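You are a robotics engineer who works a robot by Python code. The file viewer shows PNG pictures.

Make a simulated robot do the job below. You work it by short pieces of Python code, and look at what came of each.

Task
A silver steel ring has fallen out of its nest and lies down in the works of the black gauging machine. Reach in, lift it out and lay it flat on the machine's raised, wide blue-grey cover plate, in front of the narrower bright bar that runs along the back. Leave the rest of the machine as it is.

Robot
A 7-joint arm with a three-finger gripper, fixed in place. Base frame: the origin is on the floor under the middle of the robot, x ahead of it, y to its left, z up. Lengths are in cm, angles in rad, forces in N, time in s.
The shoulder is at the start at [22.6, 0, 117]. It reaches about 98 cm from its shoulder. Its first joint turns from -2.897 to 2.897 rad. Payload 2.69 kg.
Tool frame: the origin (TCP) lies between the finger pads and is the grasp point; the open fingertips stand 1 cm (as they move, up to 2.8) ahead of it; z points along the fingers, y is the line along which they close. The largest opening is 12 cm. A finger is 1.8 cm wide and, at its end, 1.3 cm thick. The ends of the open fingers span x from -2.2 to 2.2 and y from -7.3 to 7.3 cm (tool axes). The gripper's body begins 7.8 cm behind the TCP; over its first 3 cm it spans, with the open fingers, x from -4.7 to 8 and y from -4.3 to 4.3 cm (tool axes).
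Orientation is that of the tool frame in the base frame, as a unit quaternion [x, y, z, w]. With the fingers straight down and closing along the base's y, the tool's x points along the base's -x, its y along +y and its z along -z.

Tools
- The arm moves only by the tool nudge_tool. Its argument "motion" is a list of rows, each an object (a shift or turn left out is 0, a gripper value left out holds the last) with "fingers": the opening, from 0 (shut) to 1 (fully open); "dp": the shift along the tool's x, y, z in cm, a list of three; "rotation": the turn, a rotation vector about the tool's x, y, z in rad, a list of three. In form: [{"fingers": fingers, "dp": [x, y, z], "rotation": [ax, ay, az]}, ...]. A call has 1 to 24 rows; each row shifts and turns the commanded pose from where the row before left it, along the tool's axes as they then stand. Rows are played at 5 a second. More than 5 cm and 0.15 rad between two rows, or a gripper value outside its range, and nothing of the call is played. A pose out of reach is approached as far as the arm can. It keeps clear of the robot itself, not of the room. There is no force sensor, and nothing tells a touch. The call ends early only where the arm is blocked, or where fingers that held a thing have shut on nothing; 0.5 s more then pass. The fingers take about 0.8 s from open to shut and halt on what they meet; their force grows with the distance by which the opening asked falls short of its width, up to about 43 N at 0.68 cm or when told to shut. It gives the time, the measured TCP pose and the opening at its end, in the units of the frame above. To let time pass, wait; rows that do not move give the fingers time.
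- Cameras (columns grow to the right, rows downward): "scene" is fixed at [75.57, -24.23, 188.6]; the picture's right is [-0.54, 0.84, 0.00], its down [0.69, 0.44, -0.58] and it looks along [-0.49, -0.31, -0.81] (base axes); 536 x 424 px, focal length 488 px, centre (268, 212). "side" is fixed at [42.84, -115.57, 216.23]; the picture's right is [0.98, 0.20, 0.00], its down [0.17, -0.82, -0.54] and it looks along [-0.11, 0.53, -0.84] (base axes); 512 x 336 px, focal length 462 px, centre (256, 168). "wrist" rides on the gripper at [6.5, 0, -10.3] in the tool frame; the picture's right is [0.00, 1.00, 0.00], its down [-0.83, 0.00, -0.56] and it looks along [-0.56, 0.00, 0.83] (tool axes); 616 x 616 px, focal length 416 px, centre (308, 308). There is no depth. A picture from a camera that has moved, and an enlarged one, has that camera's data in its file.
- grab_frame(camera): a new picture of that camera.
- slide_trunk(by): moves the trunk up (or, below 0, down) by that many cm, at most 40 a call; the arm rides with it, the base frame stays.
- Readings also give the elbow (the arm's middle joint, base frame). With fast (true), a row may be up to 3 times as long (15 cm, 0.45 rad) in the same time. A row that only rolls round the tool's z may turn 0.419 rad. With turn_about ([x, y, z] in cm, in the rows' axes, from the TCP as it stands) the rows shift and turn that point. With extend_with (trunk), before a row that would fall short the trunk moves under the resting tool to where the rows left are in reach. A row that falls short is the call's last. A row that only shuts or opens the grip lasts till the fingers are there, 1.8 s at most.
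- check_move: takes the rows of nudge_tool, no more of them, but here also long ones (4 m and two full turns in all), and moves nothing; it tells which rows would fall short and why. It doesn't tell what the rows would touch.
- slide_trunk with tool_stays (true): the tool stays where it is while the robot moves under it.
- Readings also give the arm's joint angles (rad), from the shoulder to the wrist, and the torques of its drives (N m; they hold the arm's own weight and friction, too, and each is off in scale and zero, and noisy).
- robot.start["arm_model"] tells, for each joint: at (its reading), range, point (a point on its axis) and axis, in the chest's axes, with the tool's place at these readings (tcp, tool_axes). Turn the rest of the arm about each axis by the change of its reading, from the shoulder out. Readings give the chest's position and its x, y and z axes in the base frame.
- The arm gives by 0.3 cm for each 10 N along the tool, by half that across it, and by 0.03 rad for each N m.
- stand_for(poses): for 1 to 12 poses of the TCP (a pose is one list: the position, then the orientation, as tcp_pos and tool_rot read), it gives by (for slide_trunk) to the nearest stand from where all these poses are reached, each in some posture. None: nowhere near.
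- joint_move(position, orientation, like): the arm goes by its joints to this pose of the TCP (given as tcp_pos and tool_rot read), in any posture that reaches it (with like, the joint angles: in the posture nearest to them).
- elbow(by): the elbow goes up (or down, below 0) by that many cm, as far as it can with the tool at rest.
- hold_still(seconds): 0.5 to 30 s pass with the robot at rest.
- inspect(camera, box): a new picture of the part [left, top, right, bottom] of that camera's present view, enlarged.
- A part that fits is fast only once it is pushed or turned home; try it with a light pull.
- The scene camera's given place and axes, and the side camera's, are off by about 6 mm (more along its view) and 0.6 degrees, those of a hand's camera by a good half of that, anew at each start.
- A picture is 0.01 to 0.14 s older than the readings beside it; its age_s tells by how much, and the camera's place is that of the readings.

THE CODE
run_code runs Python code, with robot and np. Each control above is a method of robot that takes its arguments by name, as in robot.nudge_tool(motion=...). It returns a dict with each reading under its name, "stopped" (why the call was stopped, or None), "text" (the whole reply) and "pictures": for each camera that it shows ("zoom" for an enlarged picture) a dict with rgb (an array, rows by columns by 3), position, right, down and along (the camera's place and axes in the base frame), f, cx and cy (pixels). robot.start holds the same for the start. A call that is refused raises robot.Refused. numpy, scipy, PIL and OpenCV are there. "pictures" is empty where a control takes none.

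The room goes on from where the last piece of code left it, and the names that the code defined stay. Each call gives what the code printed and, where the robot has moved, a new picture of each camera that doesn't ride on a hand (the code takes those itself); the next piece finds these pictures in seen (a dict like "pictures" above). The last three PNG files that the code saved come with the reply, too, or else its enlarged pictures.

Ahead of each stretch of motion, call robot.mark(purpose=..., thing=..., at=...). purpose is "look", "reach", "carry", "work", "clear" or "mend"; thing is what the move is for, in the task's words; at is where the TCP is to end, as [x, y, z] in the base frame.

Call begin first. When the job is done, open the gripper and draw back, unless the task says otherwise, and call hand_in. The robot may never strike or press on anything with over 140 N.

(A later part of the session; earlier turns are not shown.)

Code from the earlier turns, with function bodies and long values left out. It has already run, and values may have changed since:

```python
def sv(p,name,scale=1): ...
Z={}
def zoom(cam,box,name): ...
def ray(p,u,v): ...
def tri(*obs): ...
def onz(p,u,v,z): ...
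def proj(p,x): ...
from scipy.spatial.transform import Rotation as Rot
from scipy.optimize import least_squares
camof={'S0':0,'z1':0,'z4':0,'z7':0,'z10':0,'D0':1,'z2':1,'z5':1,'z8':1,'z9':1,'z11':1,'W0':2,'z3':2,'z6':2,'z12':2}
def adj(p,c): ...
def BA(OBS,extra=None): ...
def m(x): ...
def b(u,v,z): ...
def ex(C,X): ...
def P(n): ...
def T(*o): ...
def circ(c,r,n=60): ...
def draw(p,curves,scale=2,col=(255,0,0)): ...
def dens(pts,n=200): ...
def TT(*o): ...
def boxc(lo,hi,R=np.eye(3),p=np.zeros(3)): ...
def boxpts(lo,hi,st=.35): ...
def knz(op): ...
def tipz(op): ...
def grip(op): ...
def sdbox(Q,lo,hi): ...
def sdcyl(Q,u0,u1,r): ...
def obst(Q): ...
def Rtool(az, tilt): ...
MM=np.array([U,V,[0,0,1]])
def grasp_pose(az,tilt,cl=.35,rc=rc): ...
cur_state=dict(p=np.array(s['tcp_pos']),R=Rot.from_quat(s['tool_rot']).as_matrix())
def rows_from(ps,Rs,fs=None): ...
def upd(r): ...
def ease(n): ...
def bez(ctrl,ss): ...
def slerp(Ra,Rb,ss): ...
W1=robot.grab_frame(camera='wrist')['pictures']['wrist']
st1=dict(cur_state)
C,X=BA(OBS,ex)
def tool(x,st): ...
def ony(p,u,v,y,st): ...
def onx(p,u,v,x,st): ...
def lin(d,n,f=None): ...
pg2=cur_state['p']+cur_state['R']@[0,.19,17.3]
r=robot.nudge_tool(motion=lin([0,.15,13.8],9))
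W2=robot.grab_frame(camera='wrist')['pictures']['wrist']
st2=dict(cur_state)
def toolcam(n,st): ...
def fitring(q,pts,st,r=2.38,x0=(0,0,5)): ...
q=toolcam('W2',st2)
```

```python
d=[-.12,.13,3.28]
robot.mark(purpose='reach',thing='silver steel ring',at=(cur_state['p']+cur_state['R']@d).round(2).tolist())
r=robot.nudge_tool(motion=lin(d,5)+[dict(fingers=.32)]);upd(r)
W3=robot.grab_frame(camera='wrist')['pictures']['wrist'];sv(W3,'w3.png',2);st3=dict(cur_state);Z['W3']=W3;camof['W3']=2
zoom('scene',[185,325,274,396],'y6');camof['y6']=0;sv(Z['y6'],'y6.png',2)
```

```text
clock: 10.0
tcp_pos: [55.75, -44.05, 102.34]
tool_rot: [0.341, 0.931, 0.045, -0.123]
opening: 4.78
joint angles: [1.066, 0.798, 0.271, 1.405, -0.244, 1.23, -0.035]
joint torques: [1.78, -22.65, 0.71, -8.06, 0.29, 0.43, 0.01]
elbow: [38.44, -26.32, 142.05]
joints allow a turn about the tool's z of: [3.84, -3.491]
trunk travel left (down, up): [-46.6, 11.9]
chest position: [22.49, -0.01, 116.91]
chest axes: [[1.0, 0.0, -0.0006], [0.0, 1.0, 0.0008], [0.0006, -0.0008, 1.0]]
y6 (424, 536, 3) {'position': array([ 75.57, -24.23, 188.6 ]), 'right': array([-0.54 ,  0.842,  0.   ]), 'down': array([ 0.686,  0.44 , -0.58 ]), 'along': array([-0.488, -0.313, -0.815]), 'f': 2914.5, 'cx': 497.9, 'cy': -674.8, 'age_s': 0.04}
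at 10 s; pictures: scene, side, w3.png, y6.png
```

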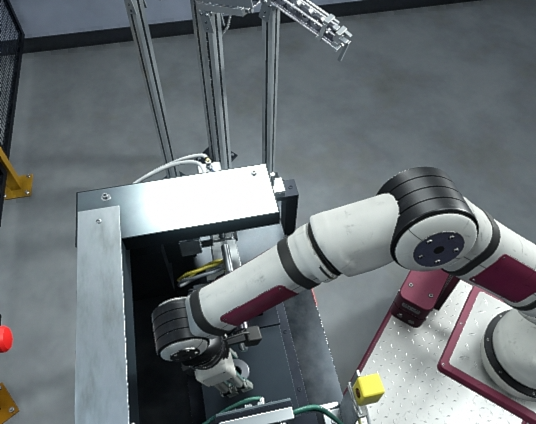

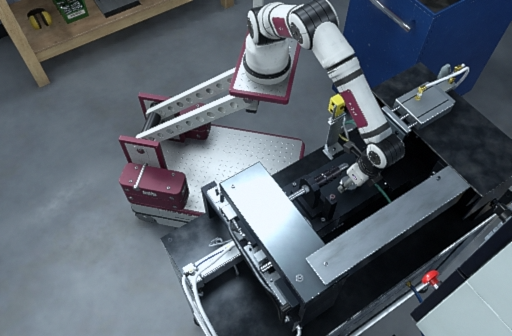

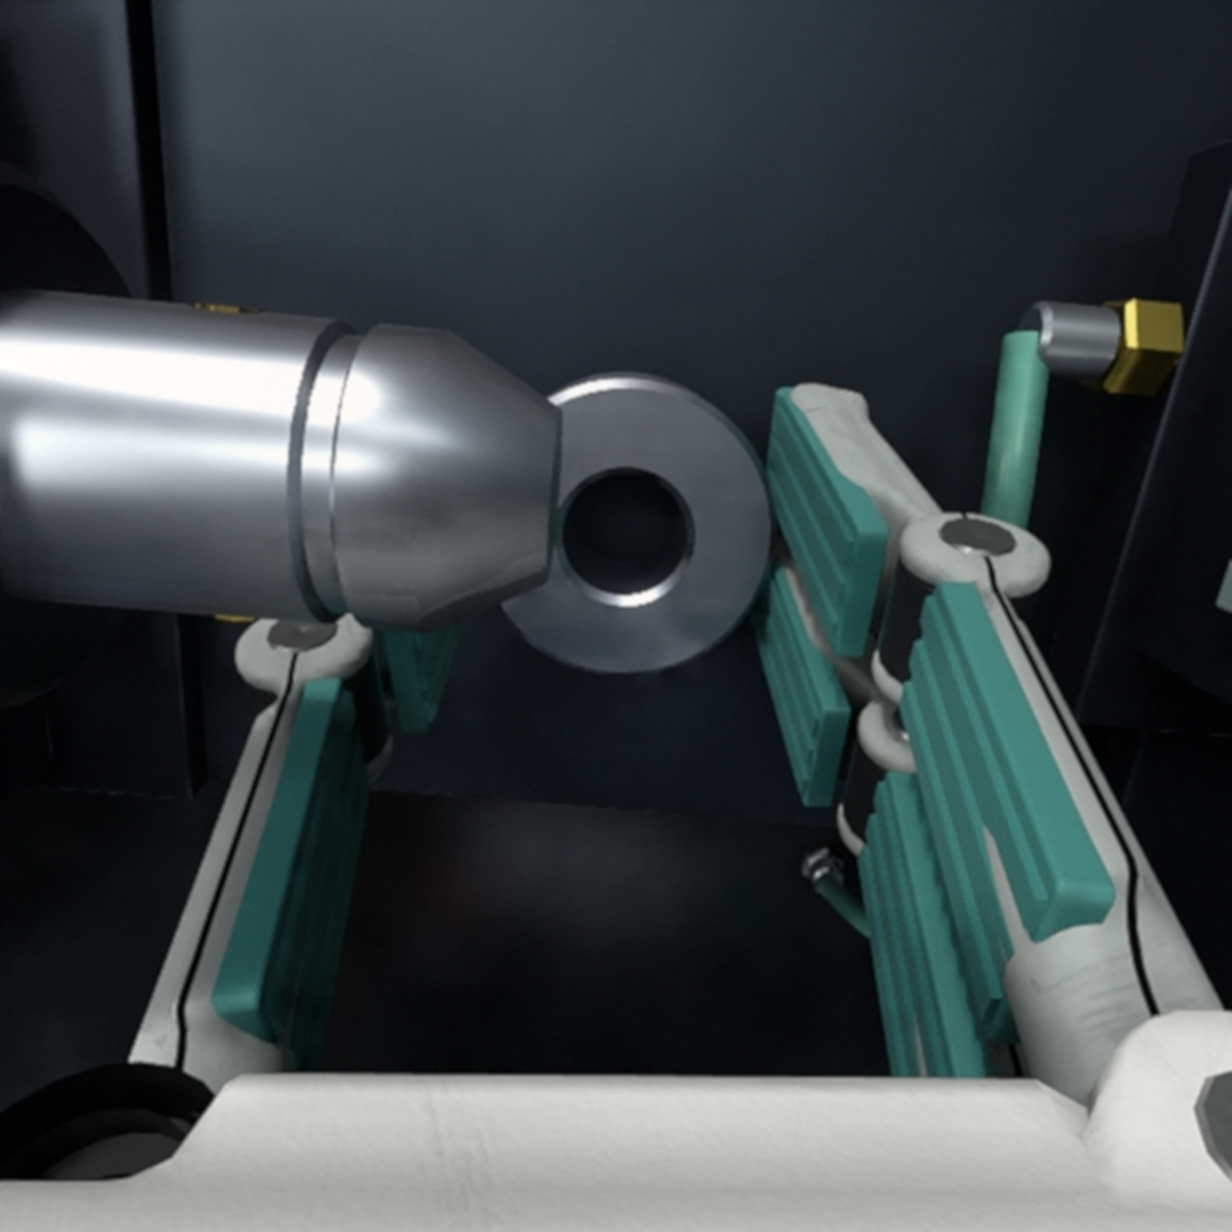

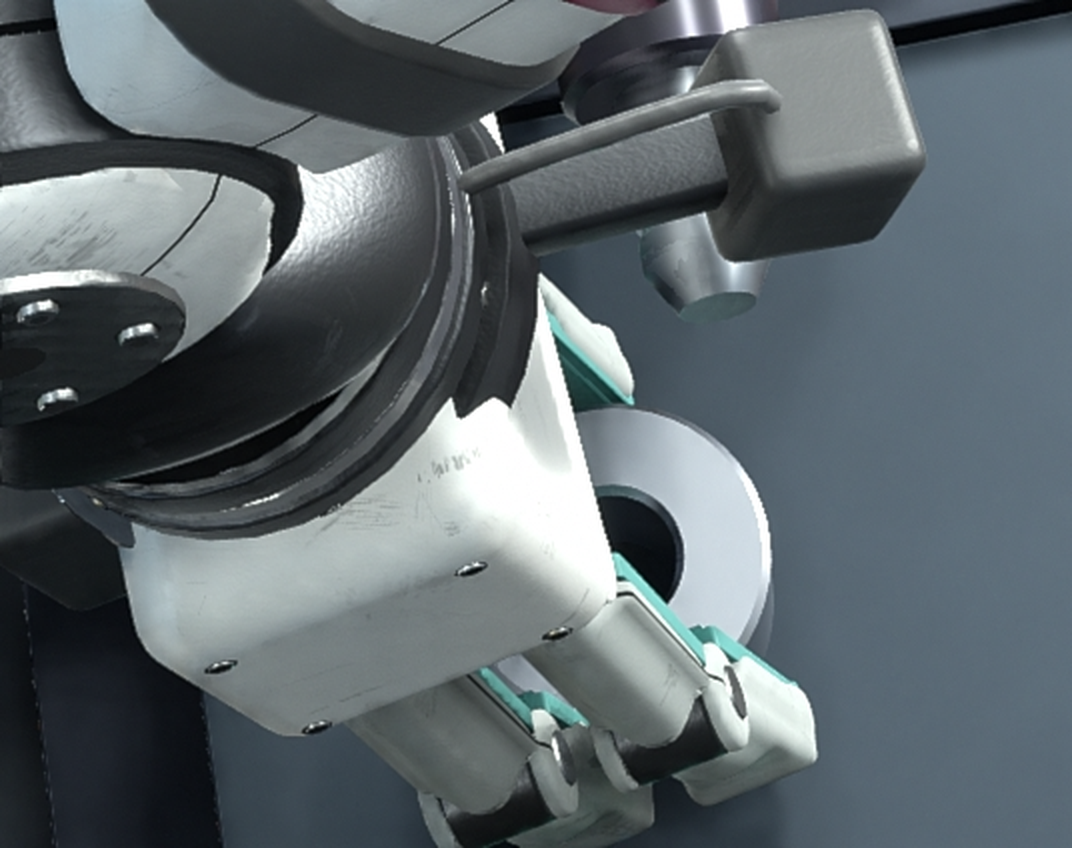

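```python
ring_t,_=fitring(toolcam('W3',st3),np.array([(625,372),(772,530),(628,674),(500,603)])/2,st3,x0=(0,0,1.3));print(ring_t,_)
up_t=st3['R'].T@[0,0,1]
ringpts=np.vstack([(circ((0,0,z),2.4)@st3['R'])+ring_t for z in(.1,-1,-2.1)])
GG=np.vstack([grip(4.78)+[0,0,-.15],ringpts])
pA,RA=cur_state['p'],cur_state['R']
Rp=Rot.from_euler('z',np.radians(65)).as_matrix()@RA
tgt=b(-20.55,70,0)
pp=tgt-Rp@ring_t;pp[2]=pA[2]+115.04-98.83
ph=pp+[0,0,2.5]
ss=ease(24)
ps=bez([pA,pA+b(0,4.5,11),pA+b(1,5,25),ph+b(12,1,7),ph+b(0,0,6),ph],ss)
k=np.clip((ss-.25)/.7,0,1);k=k*k*(3-2*k)*.4+.6*k
Rs=slerp(RA,Rp,k);rows=rows_from(ps,Rs)
for p,R,r_ in zip(ps,Rs,rows):
    o=obst((GG@R.T+p)@MM.T);kk=min(o,key=o.get)
    print(m(p),kk,round(o[kk],1),round(np.linalg.norm(r_['dp']),1),round(np.linalg.norm(r_['rotation']),3))
print(robot.check_move(motion=rows)['text'])
print(robot.check_move(motion=rows_from(list(ps[1::2])+[pp,pp+[0,0,4],pp+b(0,-6,12)],list(Rs[1::2])+[Rp]*3))['text'])
```

```text
[0.23  0.047 1.422] [ 0.033 -0.044  0.057 -0.049]
[  8.27  70.65 102.53] hose 1.1 0.2 0.0
[  8.27  70.87 103.09] hose 1.1 0.6 0.0
[  8.28  71.21 104.02] hose 1.1 1.0 0.0
[  8.27  71.65 105.32] hose 1.4 1.4 0.0
[  8.24  72.14 106.97] spindle 1.9 1.7 0.0
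[  8.14  72.65 108.95] spindle 0.9 2.0 0.0
[  7.89  73.12 111.21] spindle 1.1 2.3 0.0
[  7.39  73.5  113.71] spindle 1.9 2.6 0.0
[  6.5   73.75 116.33] spindle 3.7 2.8 0.066
[  5.09  73.81 118.9 ] spindle 5.7 2.9 0.087
[  3.13  73.67 121.2 ] holder 6.8 3.0 0.105
[  0.69  73.37 123.07] holder 7.9 3.1 0.118
[ -2.04  72.95 124.45] holder 9.0 3.1 0.124
[ -4.9   72.48 125.35] cover 9.7 3.0 0.125
[ -7.75  72.01 125.83] cover 8.3 2.9 0.118
[-10.49  71.57 125.97] cover 7.5 2.8 0.107
[-13.03  71.17 125.81] cover 7.2 2.6 0.092
[-15.29  70.84 125.37] cover 6.8 2.3 0.075
[-17.2   70.58 124.69] cover 6.1 2.0 0.058
[-18.65  70.39 123.79] cover 5.2 1.7 0.042
[-19.54  70.29 122.77] cover 4.2 1.4 0.017
[-19.92  70.26 121.85] cover 3.2 1.0 0.0
[-20.01  70.25 121.25] cover 2.6 0.6 0.0
[-20.01  70.25 121.05] cover 2.4 0.2 0.0
every row is in reach
every row is in reach
at 10 s; pictures: scene, side
```

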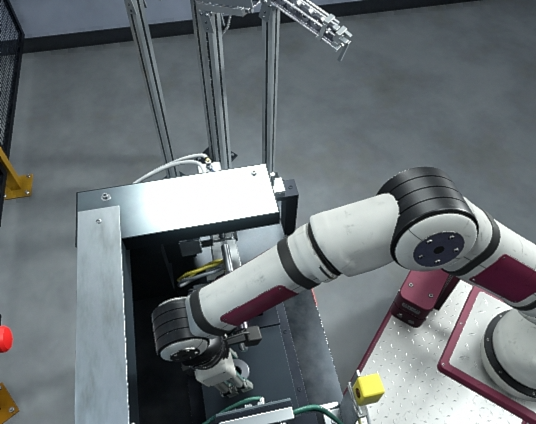

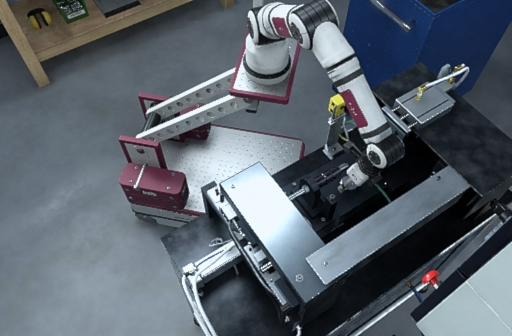

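```python
ps=bez([pA,pA+b(.3,7.5,10),pA+b(3,7,25),ph+b(12,1,7),ph+b(0,0,6),ph],ss)
rows=rows_from(ps,Rs)
off=b(.3,.15,0)
for i,(p,R,r_) in enumerate(zip(ps,Rs,rows)):
    o=obst((GG@R.T+p-off)@MM.T);kk=min(o,key=o.get)
    o2=obst((GG@R.T+(p+ps[max(i-1,0)])/2-off)@MM.T)
    print(m(p),kk,round(o[kk],1),round(min(o2.values()),1),'bar',round(o['bar'],1),round(np.linalg.norm(r_['dp']),1))
print(robot.check_move(motion=rows)['text'])
```

```text
[  8.28  70.69 102.51] spindle 1.3 1.3 bar 5.0 0.2
[  8.3   71.05 103.01] hose 1.4 1.4 bar 4.7 0.6
[  8.33  71.61 103.87] hose 1.4 1.4 bar 4.4 1.0
[  8.38  72.32 105.08] hose 1.6 1.4 bar 3.9 1.4
[  8.43  73.11 106.66] hose 2.7 2.0 bar 3.5 1.8
[  8.43  73.91 108.6 ] spindle 2.0 2.3 bar 3.3 2.1
[  8.3   74.62 110.88] spindle 2.4 2.1 bar 3.2 2.4
[  7.9   75.18 113.43] spindle 3.2 2.7 bar 4.4 2.6
[  7.08  75.48 116.14] spindle 4.7 3.9 bar 6.4 2.8
[  5.67  75.47 118.8 ] holder 5.9 5.4 bar 7.2 3.0
[  3.66  75.16 121.15] holder 6.8 6.3 bar 7.7 3.1
[  1.16  74.62 123.03] holder 8.1 7.3 bar 8.6 3.2
[ -1.63  73.96 124.39] holder 9.0 8.4 bar 9.6 3.2
[ -4.53  73.27 125.29] cover 9.7 9.4 bar 10.4 3.1
[ -7.43  72.6  125.78] cover 8.2 8.9 bar 11.0 3.0
[-10.21  71.98 125.94] cover 7.4 7.7 bar 11.4 2.9
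[-12.79  71.44 125.79] cover 7.2 7.3 bar 11.6 2.6
[-15.1   71.   125.38] cover 6.8 7.0 bar 11.7 2.4
[-17.06  70.66 124.72] cover 6.1 6.4 bar 11.6 2.1
[-18.57  70.43 123.83] cover 5.2 5.7 bar 11.4 1.8
[-19.51  70.3  122.81] cover 4.2 4.7 bar 11.2 1.4
[-19.91  70.26 121.87] cover 3.3 3.7 bar 11.0 1.0
[-20.01  70.25 121.26] cover 2.6 3.0 bar 10.9 0.6
[-20.01  70.25 121.05] cover 2.4 2.5 bar 10.9 0.2
every row is in reach
at 10 s; pictures: scene, side
```

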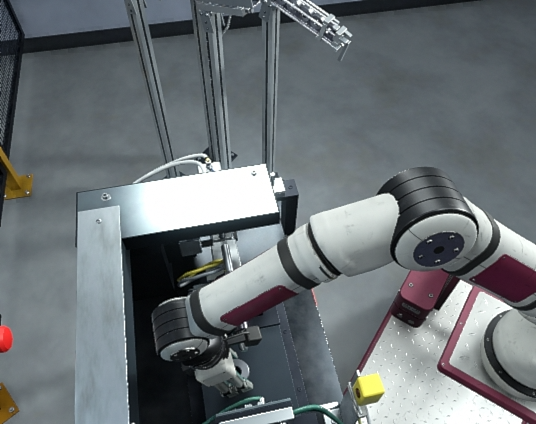

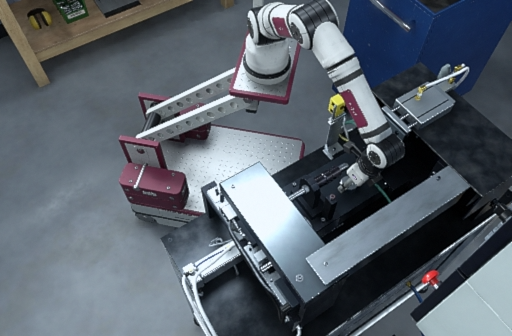

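```python
robot.mark(purpose='carry',thing='silver steel ring',at=pp.round(2).tolist())
r=robot.nudge_tool(motion=rows);upd(r)
print(cur_state['p']-ph,Rot.from_matrix(Rp.T@cur_state['R']).as_rotvec())
W4=robot.grab_frame(camera='wrist')['pictures']['wrist'];sv(W4,'w4.png',2);st4=dict(cur_state);Z['W4']=W4;camof['W4']=2
rw=cur_state['p']+cur_state['R']@ring_t
a=proj(P('S0'),rw);c=proj(P('D0'),rw)
zoom('scene',[int(a[0])-50,int(a[1])-40,int(a[0])+50,int(a[1])+40],'y7');camof['y7']=0;sv(Z['y7'],'y7.png',2)
zoom('side',[int(c[0])-48,int(c[1])-32,int(c[0])+48,int(c[1])+32],'y8');camof['y8']=1;sv(Z['y8'],'y8.png',2)
```

```text
clock: 15.1
tcp_pos: [35.68, -63.88, 121.06]
tool_rot: [-0.215, 0.968, -0.026, -0.128]
opening: 4.78
joint angles: [1.452, 0.752, 0.386, 0.941, -0.524, 1.491, -1.559]
joint torques: [1.45, -25.37, 0.48, -10.35, -0.66, -0.01, -0.06]
elbow: [27.79, -29.44, 143.04]
joints allow a turn about the tool's z of: [4.887, -1.571]
trunk travel left (down, up): [-46.6, 11.9]
chest position: [22.59, -0.15, 116.85]
chest axes: [[1.0, -0.0001, -0.0005], [0.0001, 1.0, 0.0012], [0.0005, -0.0012, 1.0]]
[ 0.157 -0.057  0.01 ] [-0.004 -0.001 -0.005]
y7 (424, 536, 3) {'position': array([ 75.57, -24.23, 188.6 ]), 'right': array([-0.54 ,  0.842,  0.   ]), 'down': array([ 0.686,  0.44 , -0.58 ]), 'along': array([-0.488, -0.313, -0.815]), 'f': 2586.6, 'cx': 607.2, 'cy': 371.0, 'age_s': 0.05}
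y8 (336, 512, 3) {'position': array([  42.84, -115.57,  216.23]), 'right': array([0.98 , 0.198, 0.   ]), 'down': array([ 0.167, -0.825, -0.54 ]), 'along': array([-0.107,  0.53 , -0.842]), 'f': 2423.3, 'cx': 198.2, 'cy': 5.2, 'age_s': 0.025}
at 15 s; pictures: scene, side, w4.png, y7.png, y8.png
```

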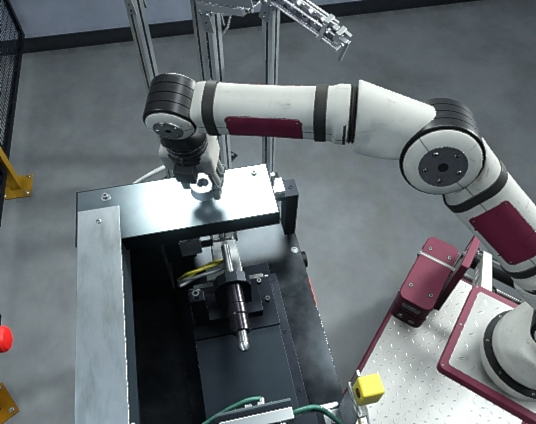

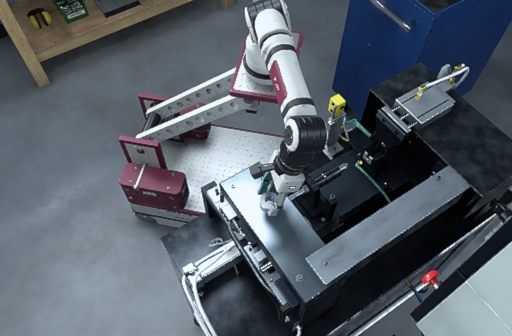

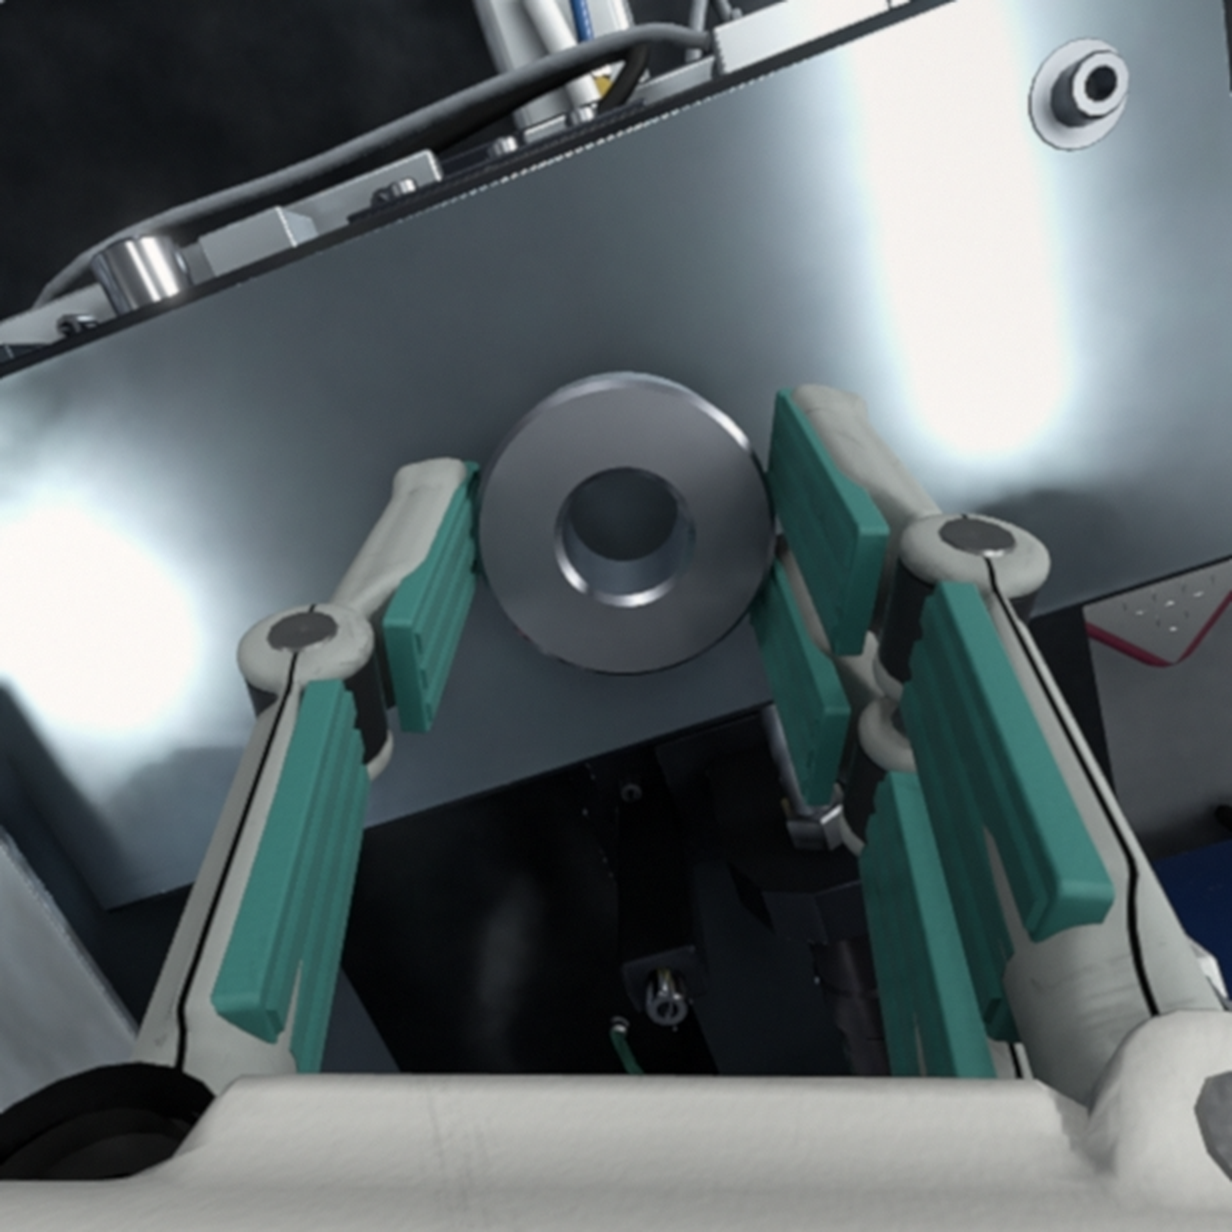

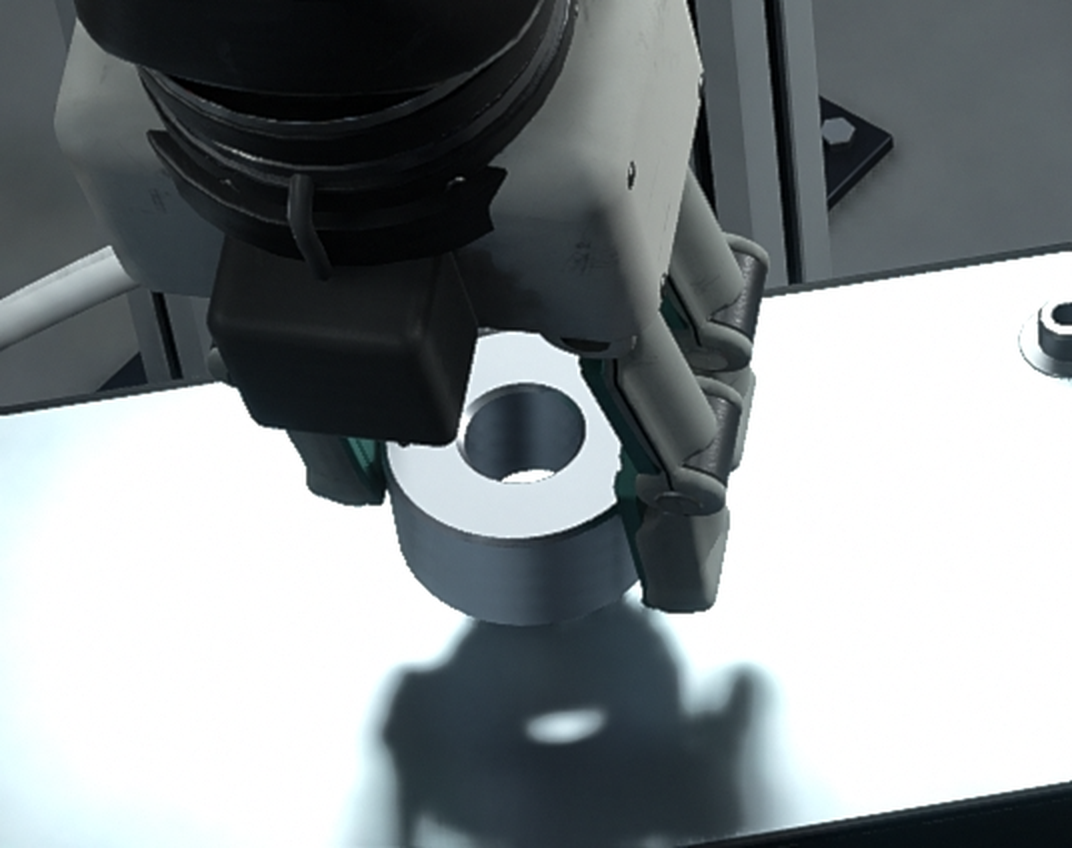

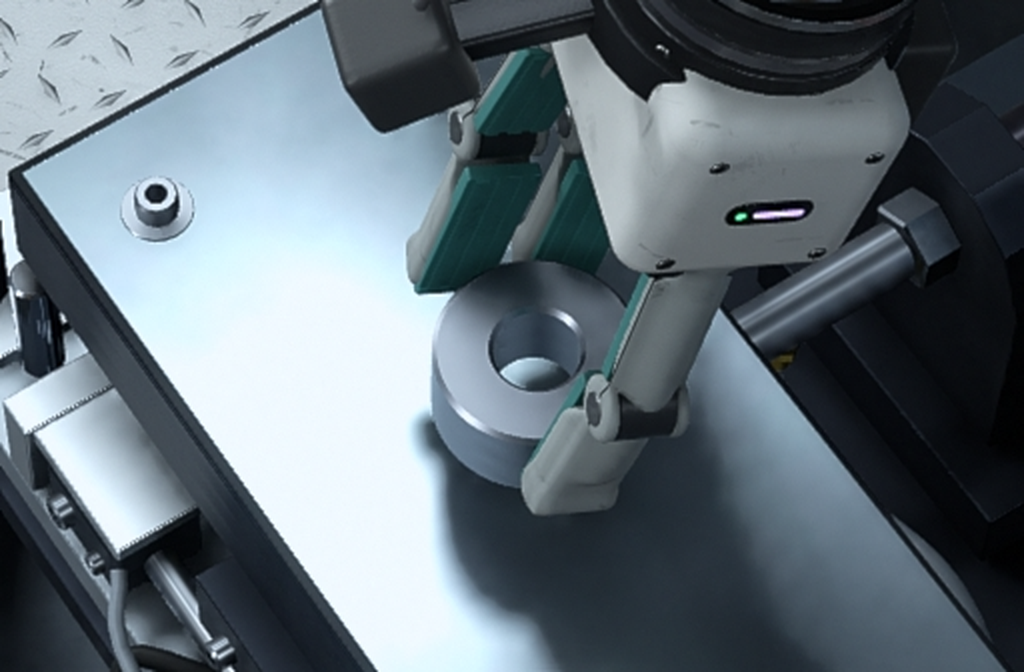

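```python
print('ring top',T(('y7',523/2,432/2),('y8',538/2,348/2)))
print('screw',T(('y7',1065/2,314/2),('y8',156/2,192/2)),T(('y7',1065/2,314/2),('y8',156/2,192/2),('W4',1101/2,84/2)),T(('y8',156/2,192/2),('W4',1101/2,84/2)))
print('washer',T(('y7',1062/2,340/2),('y8',157/2,209/2),('W4',1079/2,95/2)))
for z in(114.8,115.04,115.3): print(z,[m(onz(P('W4'),u/2,v/2,z)) for u,v in((0,378),(955,2),(108,910),(1230,556),(1226,30))])
```

```text
ring top (array([-20.25,  70.44, 119.88]), [0.04, 0.04])
screw (array([-24.22,  60.28, 115.99]), [0.03, 0.03]) (array([-24.25,  60.25, 116.03]), [0.08, 0.03, 0.11]) (array([-24.29,  60.34, 116.28]), [0.06, 0.06])
washer (array([-24.25,  60.29, 115.31]), [0.11, 0.03, 0.14])
114.8 [array([-26.65,  81.64, 114.8 ]), array([-26.55,  61.74, 114.8 ]), array([-14.38,  86.39, 114.8 ]), array([-14.3 ,  58.15, 114.8 ]), array([-24.47,  57.16, 114.8 ])]
115.04 [array([-26.61,  81.47, 115.04]), array([-26.5 ,  61.84, 115.04]), array([-14.5 ,  86.15, 115.04]), array([-14.42,  58.29, 115.04]), array([-24.45,  57.32, 115.04])]
115.3 [array([-26.56,  81.29, 115.3 ]), array([-26.45,  61.95, 115.3 ]), array([-14.63,  85.91, 115.3 ]), array([-14.55,  58.46, 115.3 ]), array([-24.44,  57.5 , 115.3 ])]
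at 15 s; pictures: none, as the robot has not moved
```

```python
dw=np.array([0,0,-2.62])+b(-.15,0,0)
robot.mark(purpose='carry',thing='silver steel ring',at=(cur_state['p']+dw).round(2).tolist())
r=robot.nudge_tool(motion=lin(cur_state['R'].T@dw,5));upd(r)
zoom('scene',[int(a[0])-50,int(a[1])-40,int(a[0])+50,int(a[1])+40],'y9');camof['y9']=0;sv(Z['y9'],'y9.png',2)
zoom('side',[int(c[0])-48,int(c[1])-32,int(c[0])+48,int(c[1])+32],'y10');camof['y10']=1;sv(Z['y10'],'y10.png',2)
```

```text
clock: 16.3
tcp_pos: [35.62, -63.96, 118.92]
tool_rot: [-0.215, 0.968, -0.027, -0.128]
opening: 4.78
joint angles: [1.459, 0.756, 0.379, 1.002, -0.525, 1.429, -1.538]
joint torques: [1.51, -20.36, 0.12, -7.38, -0.16, -0.01, 0.02]
elbow: [27.27, -29.06, 143.07]
joints allow a turn about the tool's z of: [4.887, -1.571]
trunk travel left (down, up): [-46.6, 11.9]
chest position: [22.58, -0.11, 116.87]
chest axes: [[1.0, 0.0, -0.0004], [0.0, 1.0, 0.0009], [0.0004, -0.0009, 1.0]]
y9 (424, 536, 3) {'position': array([ 75.57, -24.23, 188.6 ]), 'right': array([-0.54 ,  0.842,  0.   ]), 'down': array([ 0.686,  0.44 , -0.58 ]), 'along': array([-0.488, -0.313, -0.815]), 'f': 2586.6, 'cx': 607.2, 'cy': 371.0, 'age_s': 0.052}
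y10 (336, 512, 3) {'position': array([  42.84, -115.57,  216.23]), 'right': array([0.98 , 0.198, 0.   ]), 'down': array([ 0.167, -0.825, -0.54 ]), 'along': array([-0.107,  0.53 , -0.842]), 'f': 2423.3, 'cx': 198.2, 'cy': 5.2, 'age_s': 0.028}
at 16 s; pictures: scene, side, y9.png, y10.png
```

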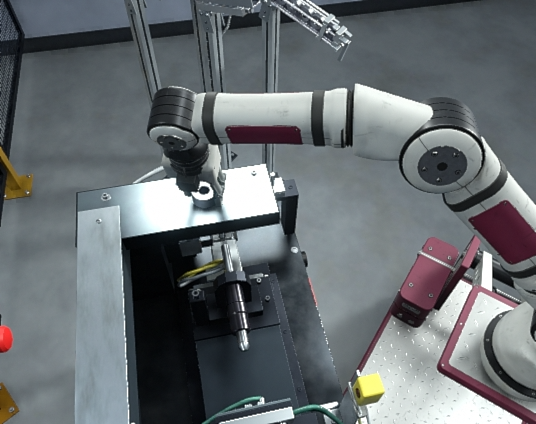

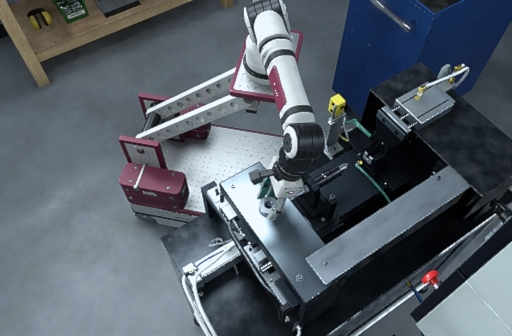

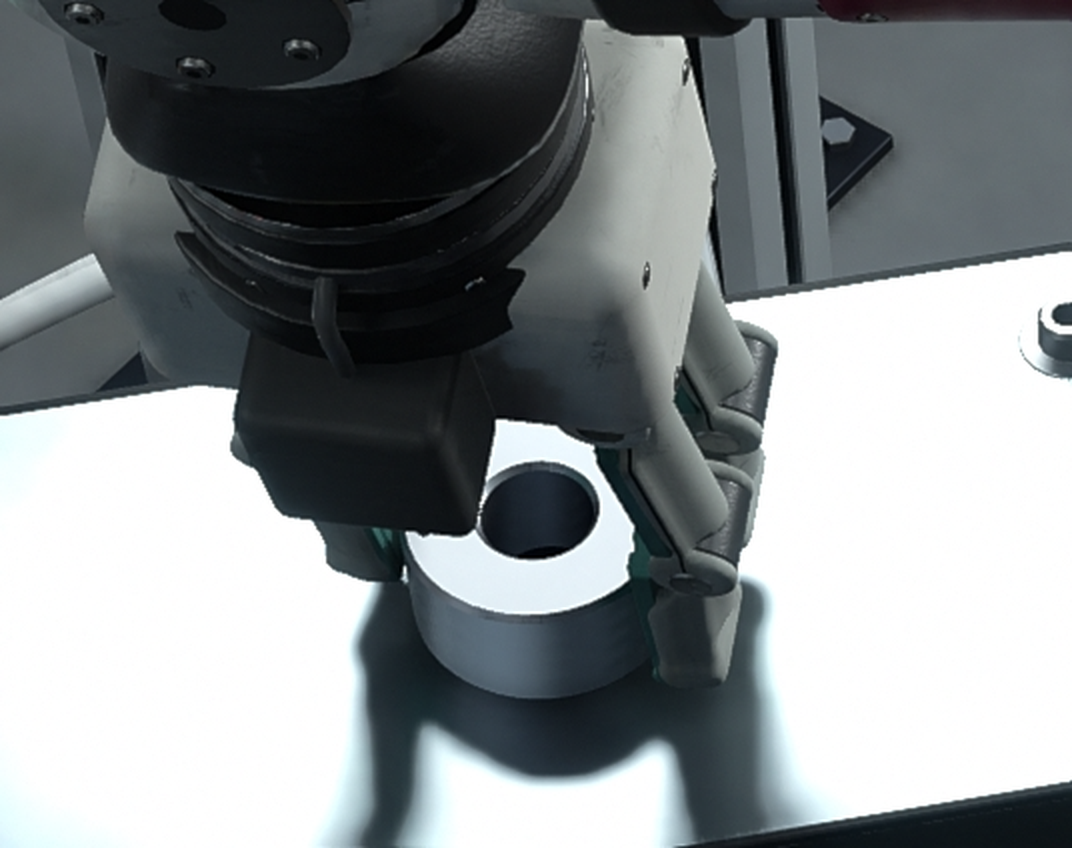

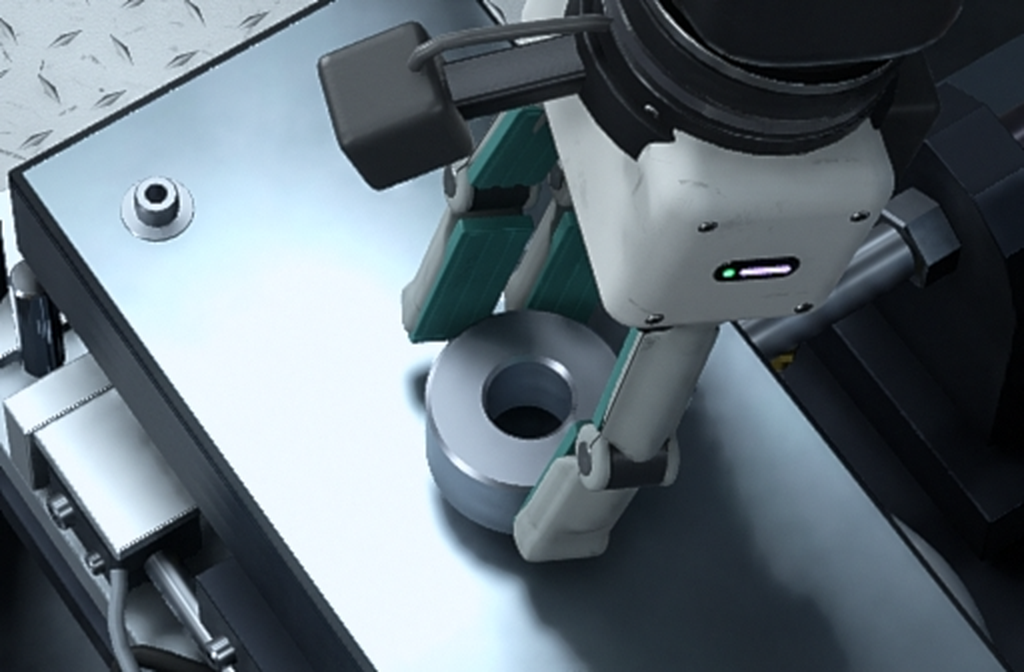

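```python
pA,RA=cur_state['p'],cur_state['R']
pe=pA+b(0,-14,15)
ss=ease(11);ps=bez([pA,pA+[0,0,11],pe],ss)
rows=[dict(fingers=.58)]+rows_from(ps,[RA]*11,np.minimum(1,.58+.07*np.arange(1,12)))
ck=robot.check_move(motion=rows)['text'];print(ck)
if 'every row' in ck:
    robot.mark(purpose='clear',thing='silver steel ring',at=pe.round(2).tolist())
    r=robot.nudge_tool(motion=rows);upd(r)
    zoom('scene',[70,150,330,424],'f1');camof['f1']=0;sv(Z['f1'],'f1.png',2)
    zoom('side',[200,130,400,290],'f2');camof['f2']=1;sv(Z['f2'],'f2.png',2)
    sv(robot.grab_frame(camera='wrist')['pictures']['wrist'],'f3.png')
```

```text
every row is in reach
clock: 19.4
tcp_pos: [25.58, -54.07, 133.45]
tool_rot: [-0.215, 0.968, -0.029, -0.128]
opening: 11.96
joint angles: [1.689, 0.374, 0.424, 1.218, -0.41, 1.534, -1.726]
joint torques: [1.25, -17.03, -0.51, -9.64, -0.57, 0.03, -0.13]
elbow: [22.2, -17.58, 152.43]
joints allow a turn about the tool's z of: [4.887, -1.396]
trunk travel left (down, up): [-46.6, 11.9]
chest position: [22.72, -0.12, 116.94]
chest axes: [[1.0, 0.0, -0.0003], [0.0, 1.0, 0.0007], [0.0003, -0.0007, 1.0]]
f1 (424, 536, 3) {'position': array([ 75.57, -24.23, 188.6 ]), 'right': array([-0.54 ,  0.842,  0.   ]), 'down': array([ 0.686,  0.44 , -0.58 ]), 'along': array([-0.488, -0.313, -0.815]), 'f': 755.2, 'cx': 373.2, 'cy': 95.9, 'age_s': 0.025}
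f2 (336, 512, 3) {'position': array([  42.84, -115.57,  216.23]), 'right': array([0.98 , 0.198, 0.   ]), 'down': array([ 0.167, -0.825, -0.54 ]), 'along': array([-0.107,  0.53 , -0.842]), 'f': 969.3, 'cx': 163.6, 'cy': 79.8, 'age_s': 0.034}
at 19 s; pictures: scene, side, f1.png, f2.png, f3.png
```

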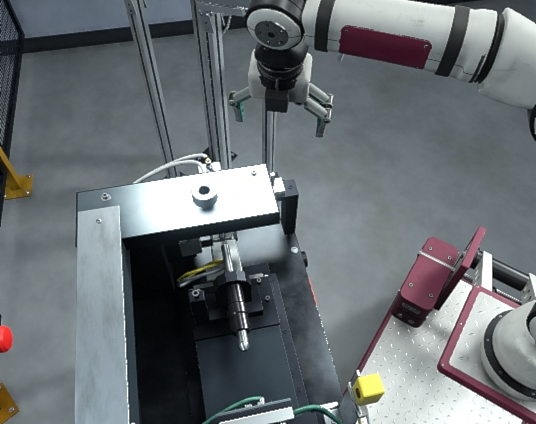

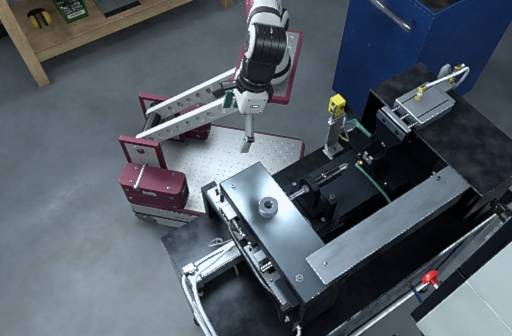

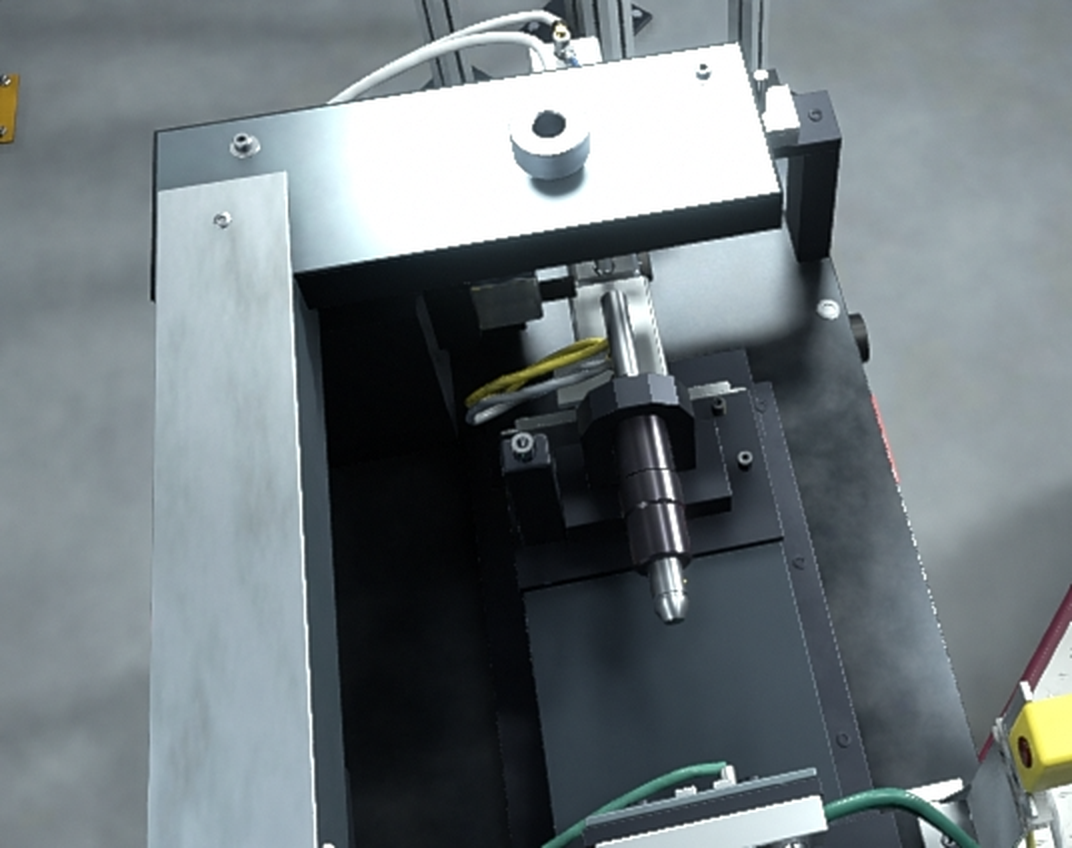

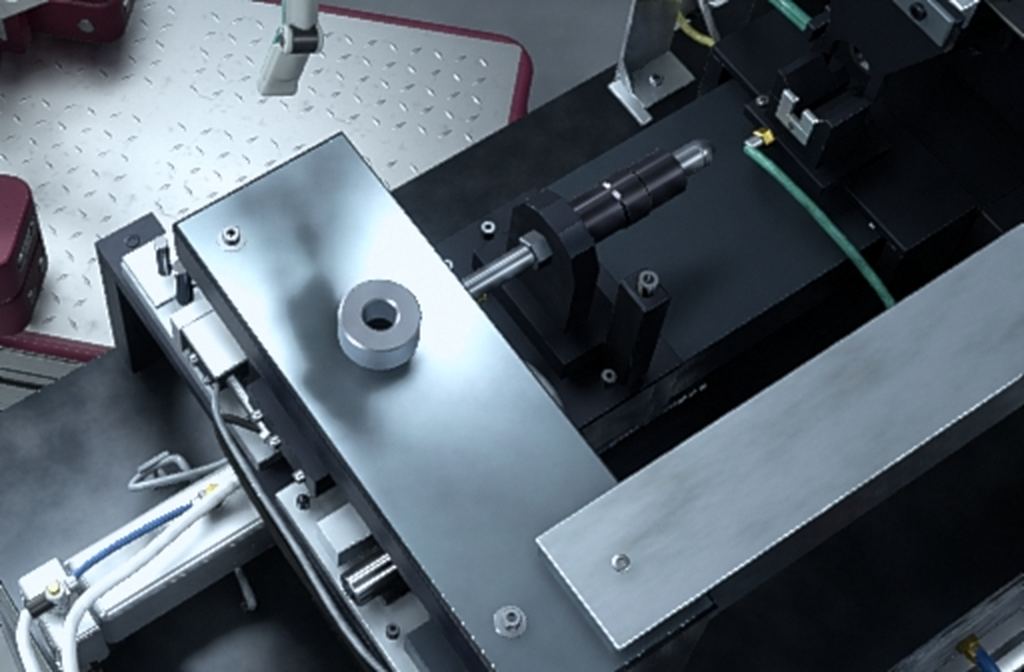

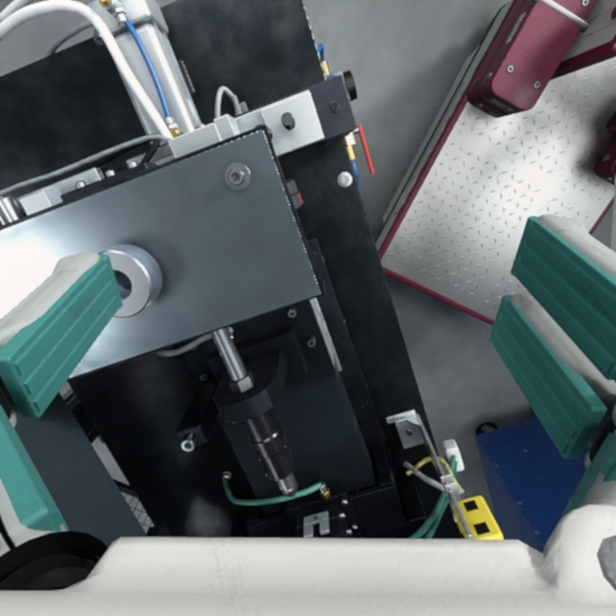

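Request:
hand_in()

```text
Handed in.
```

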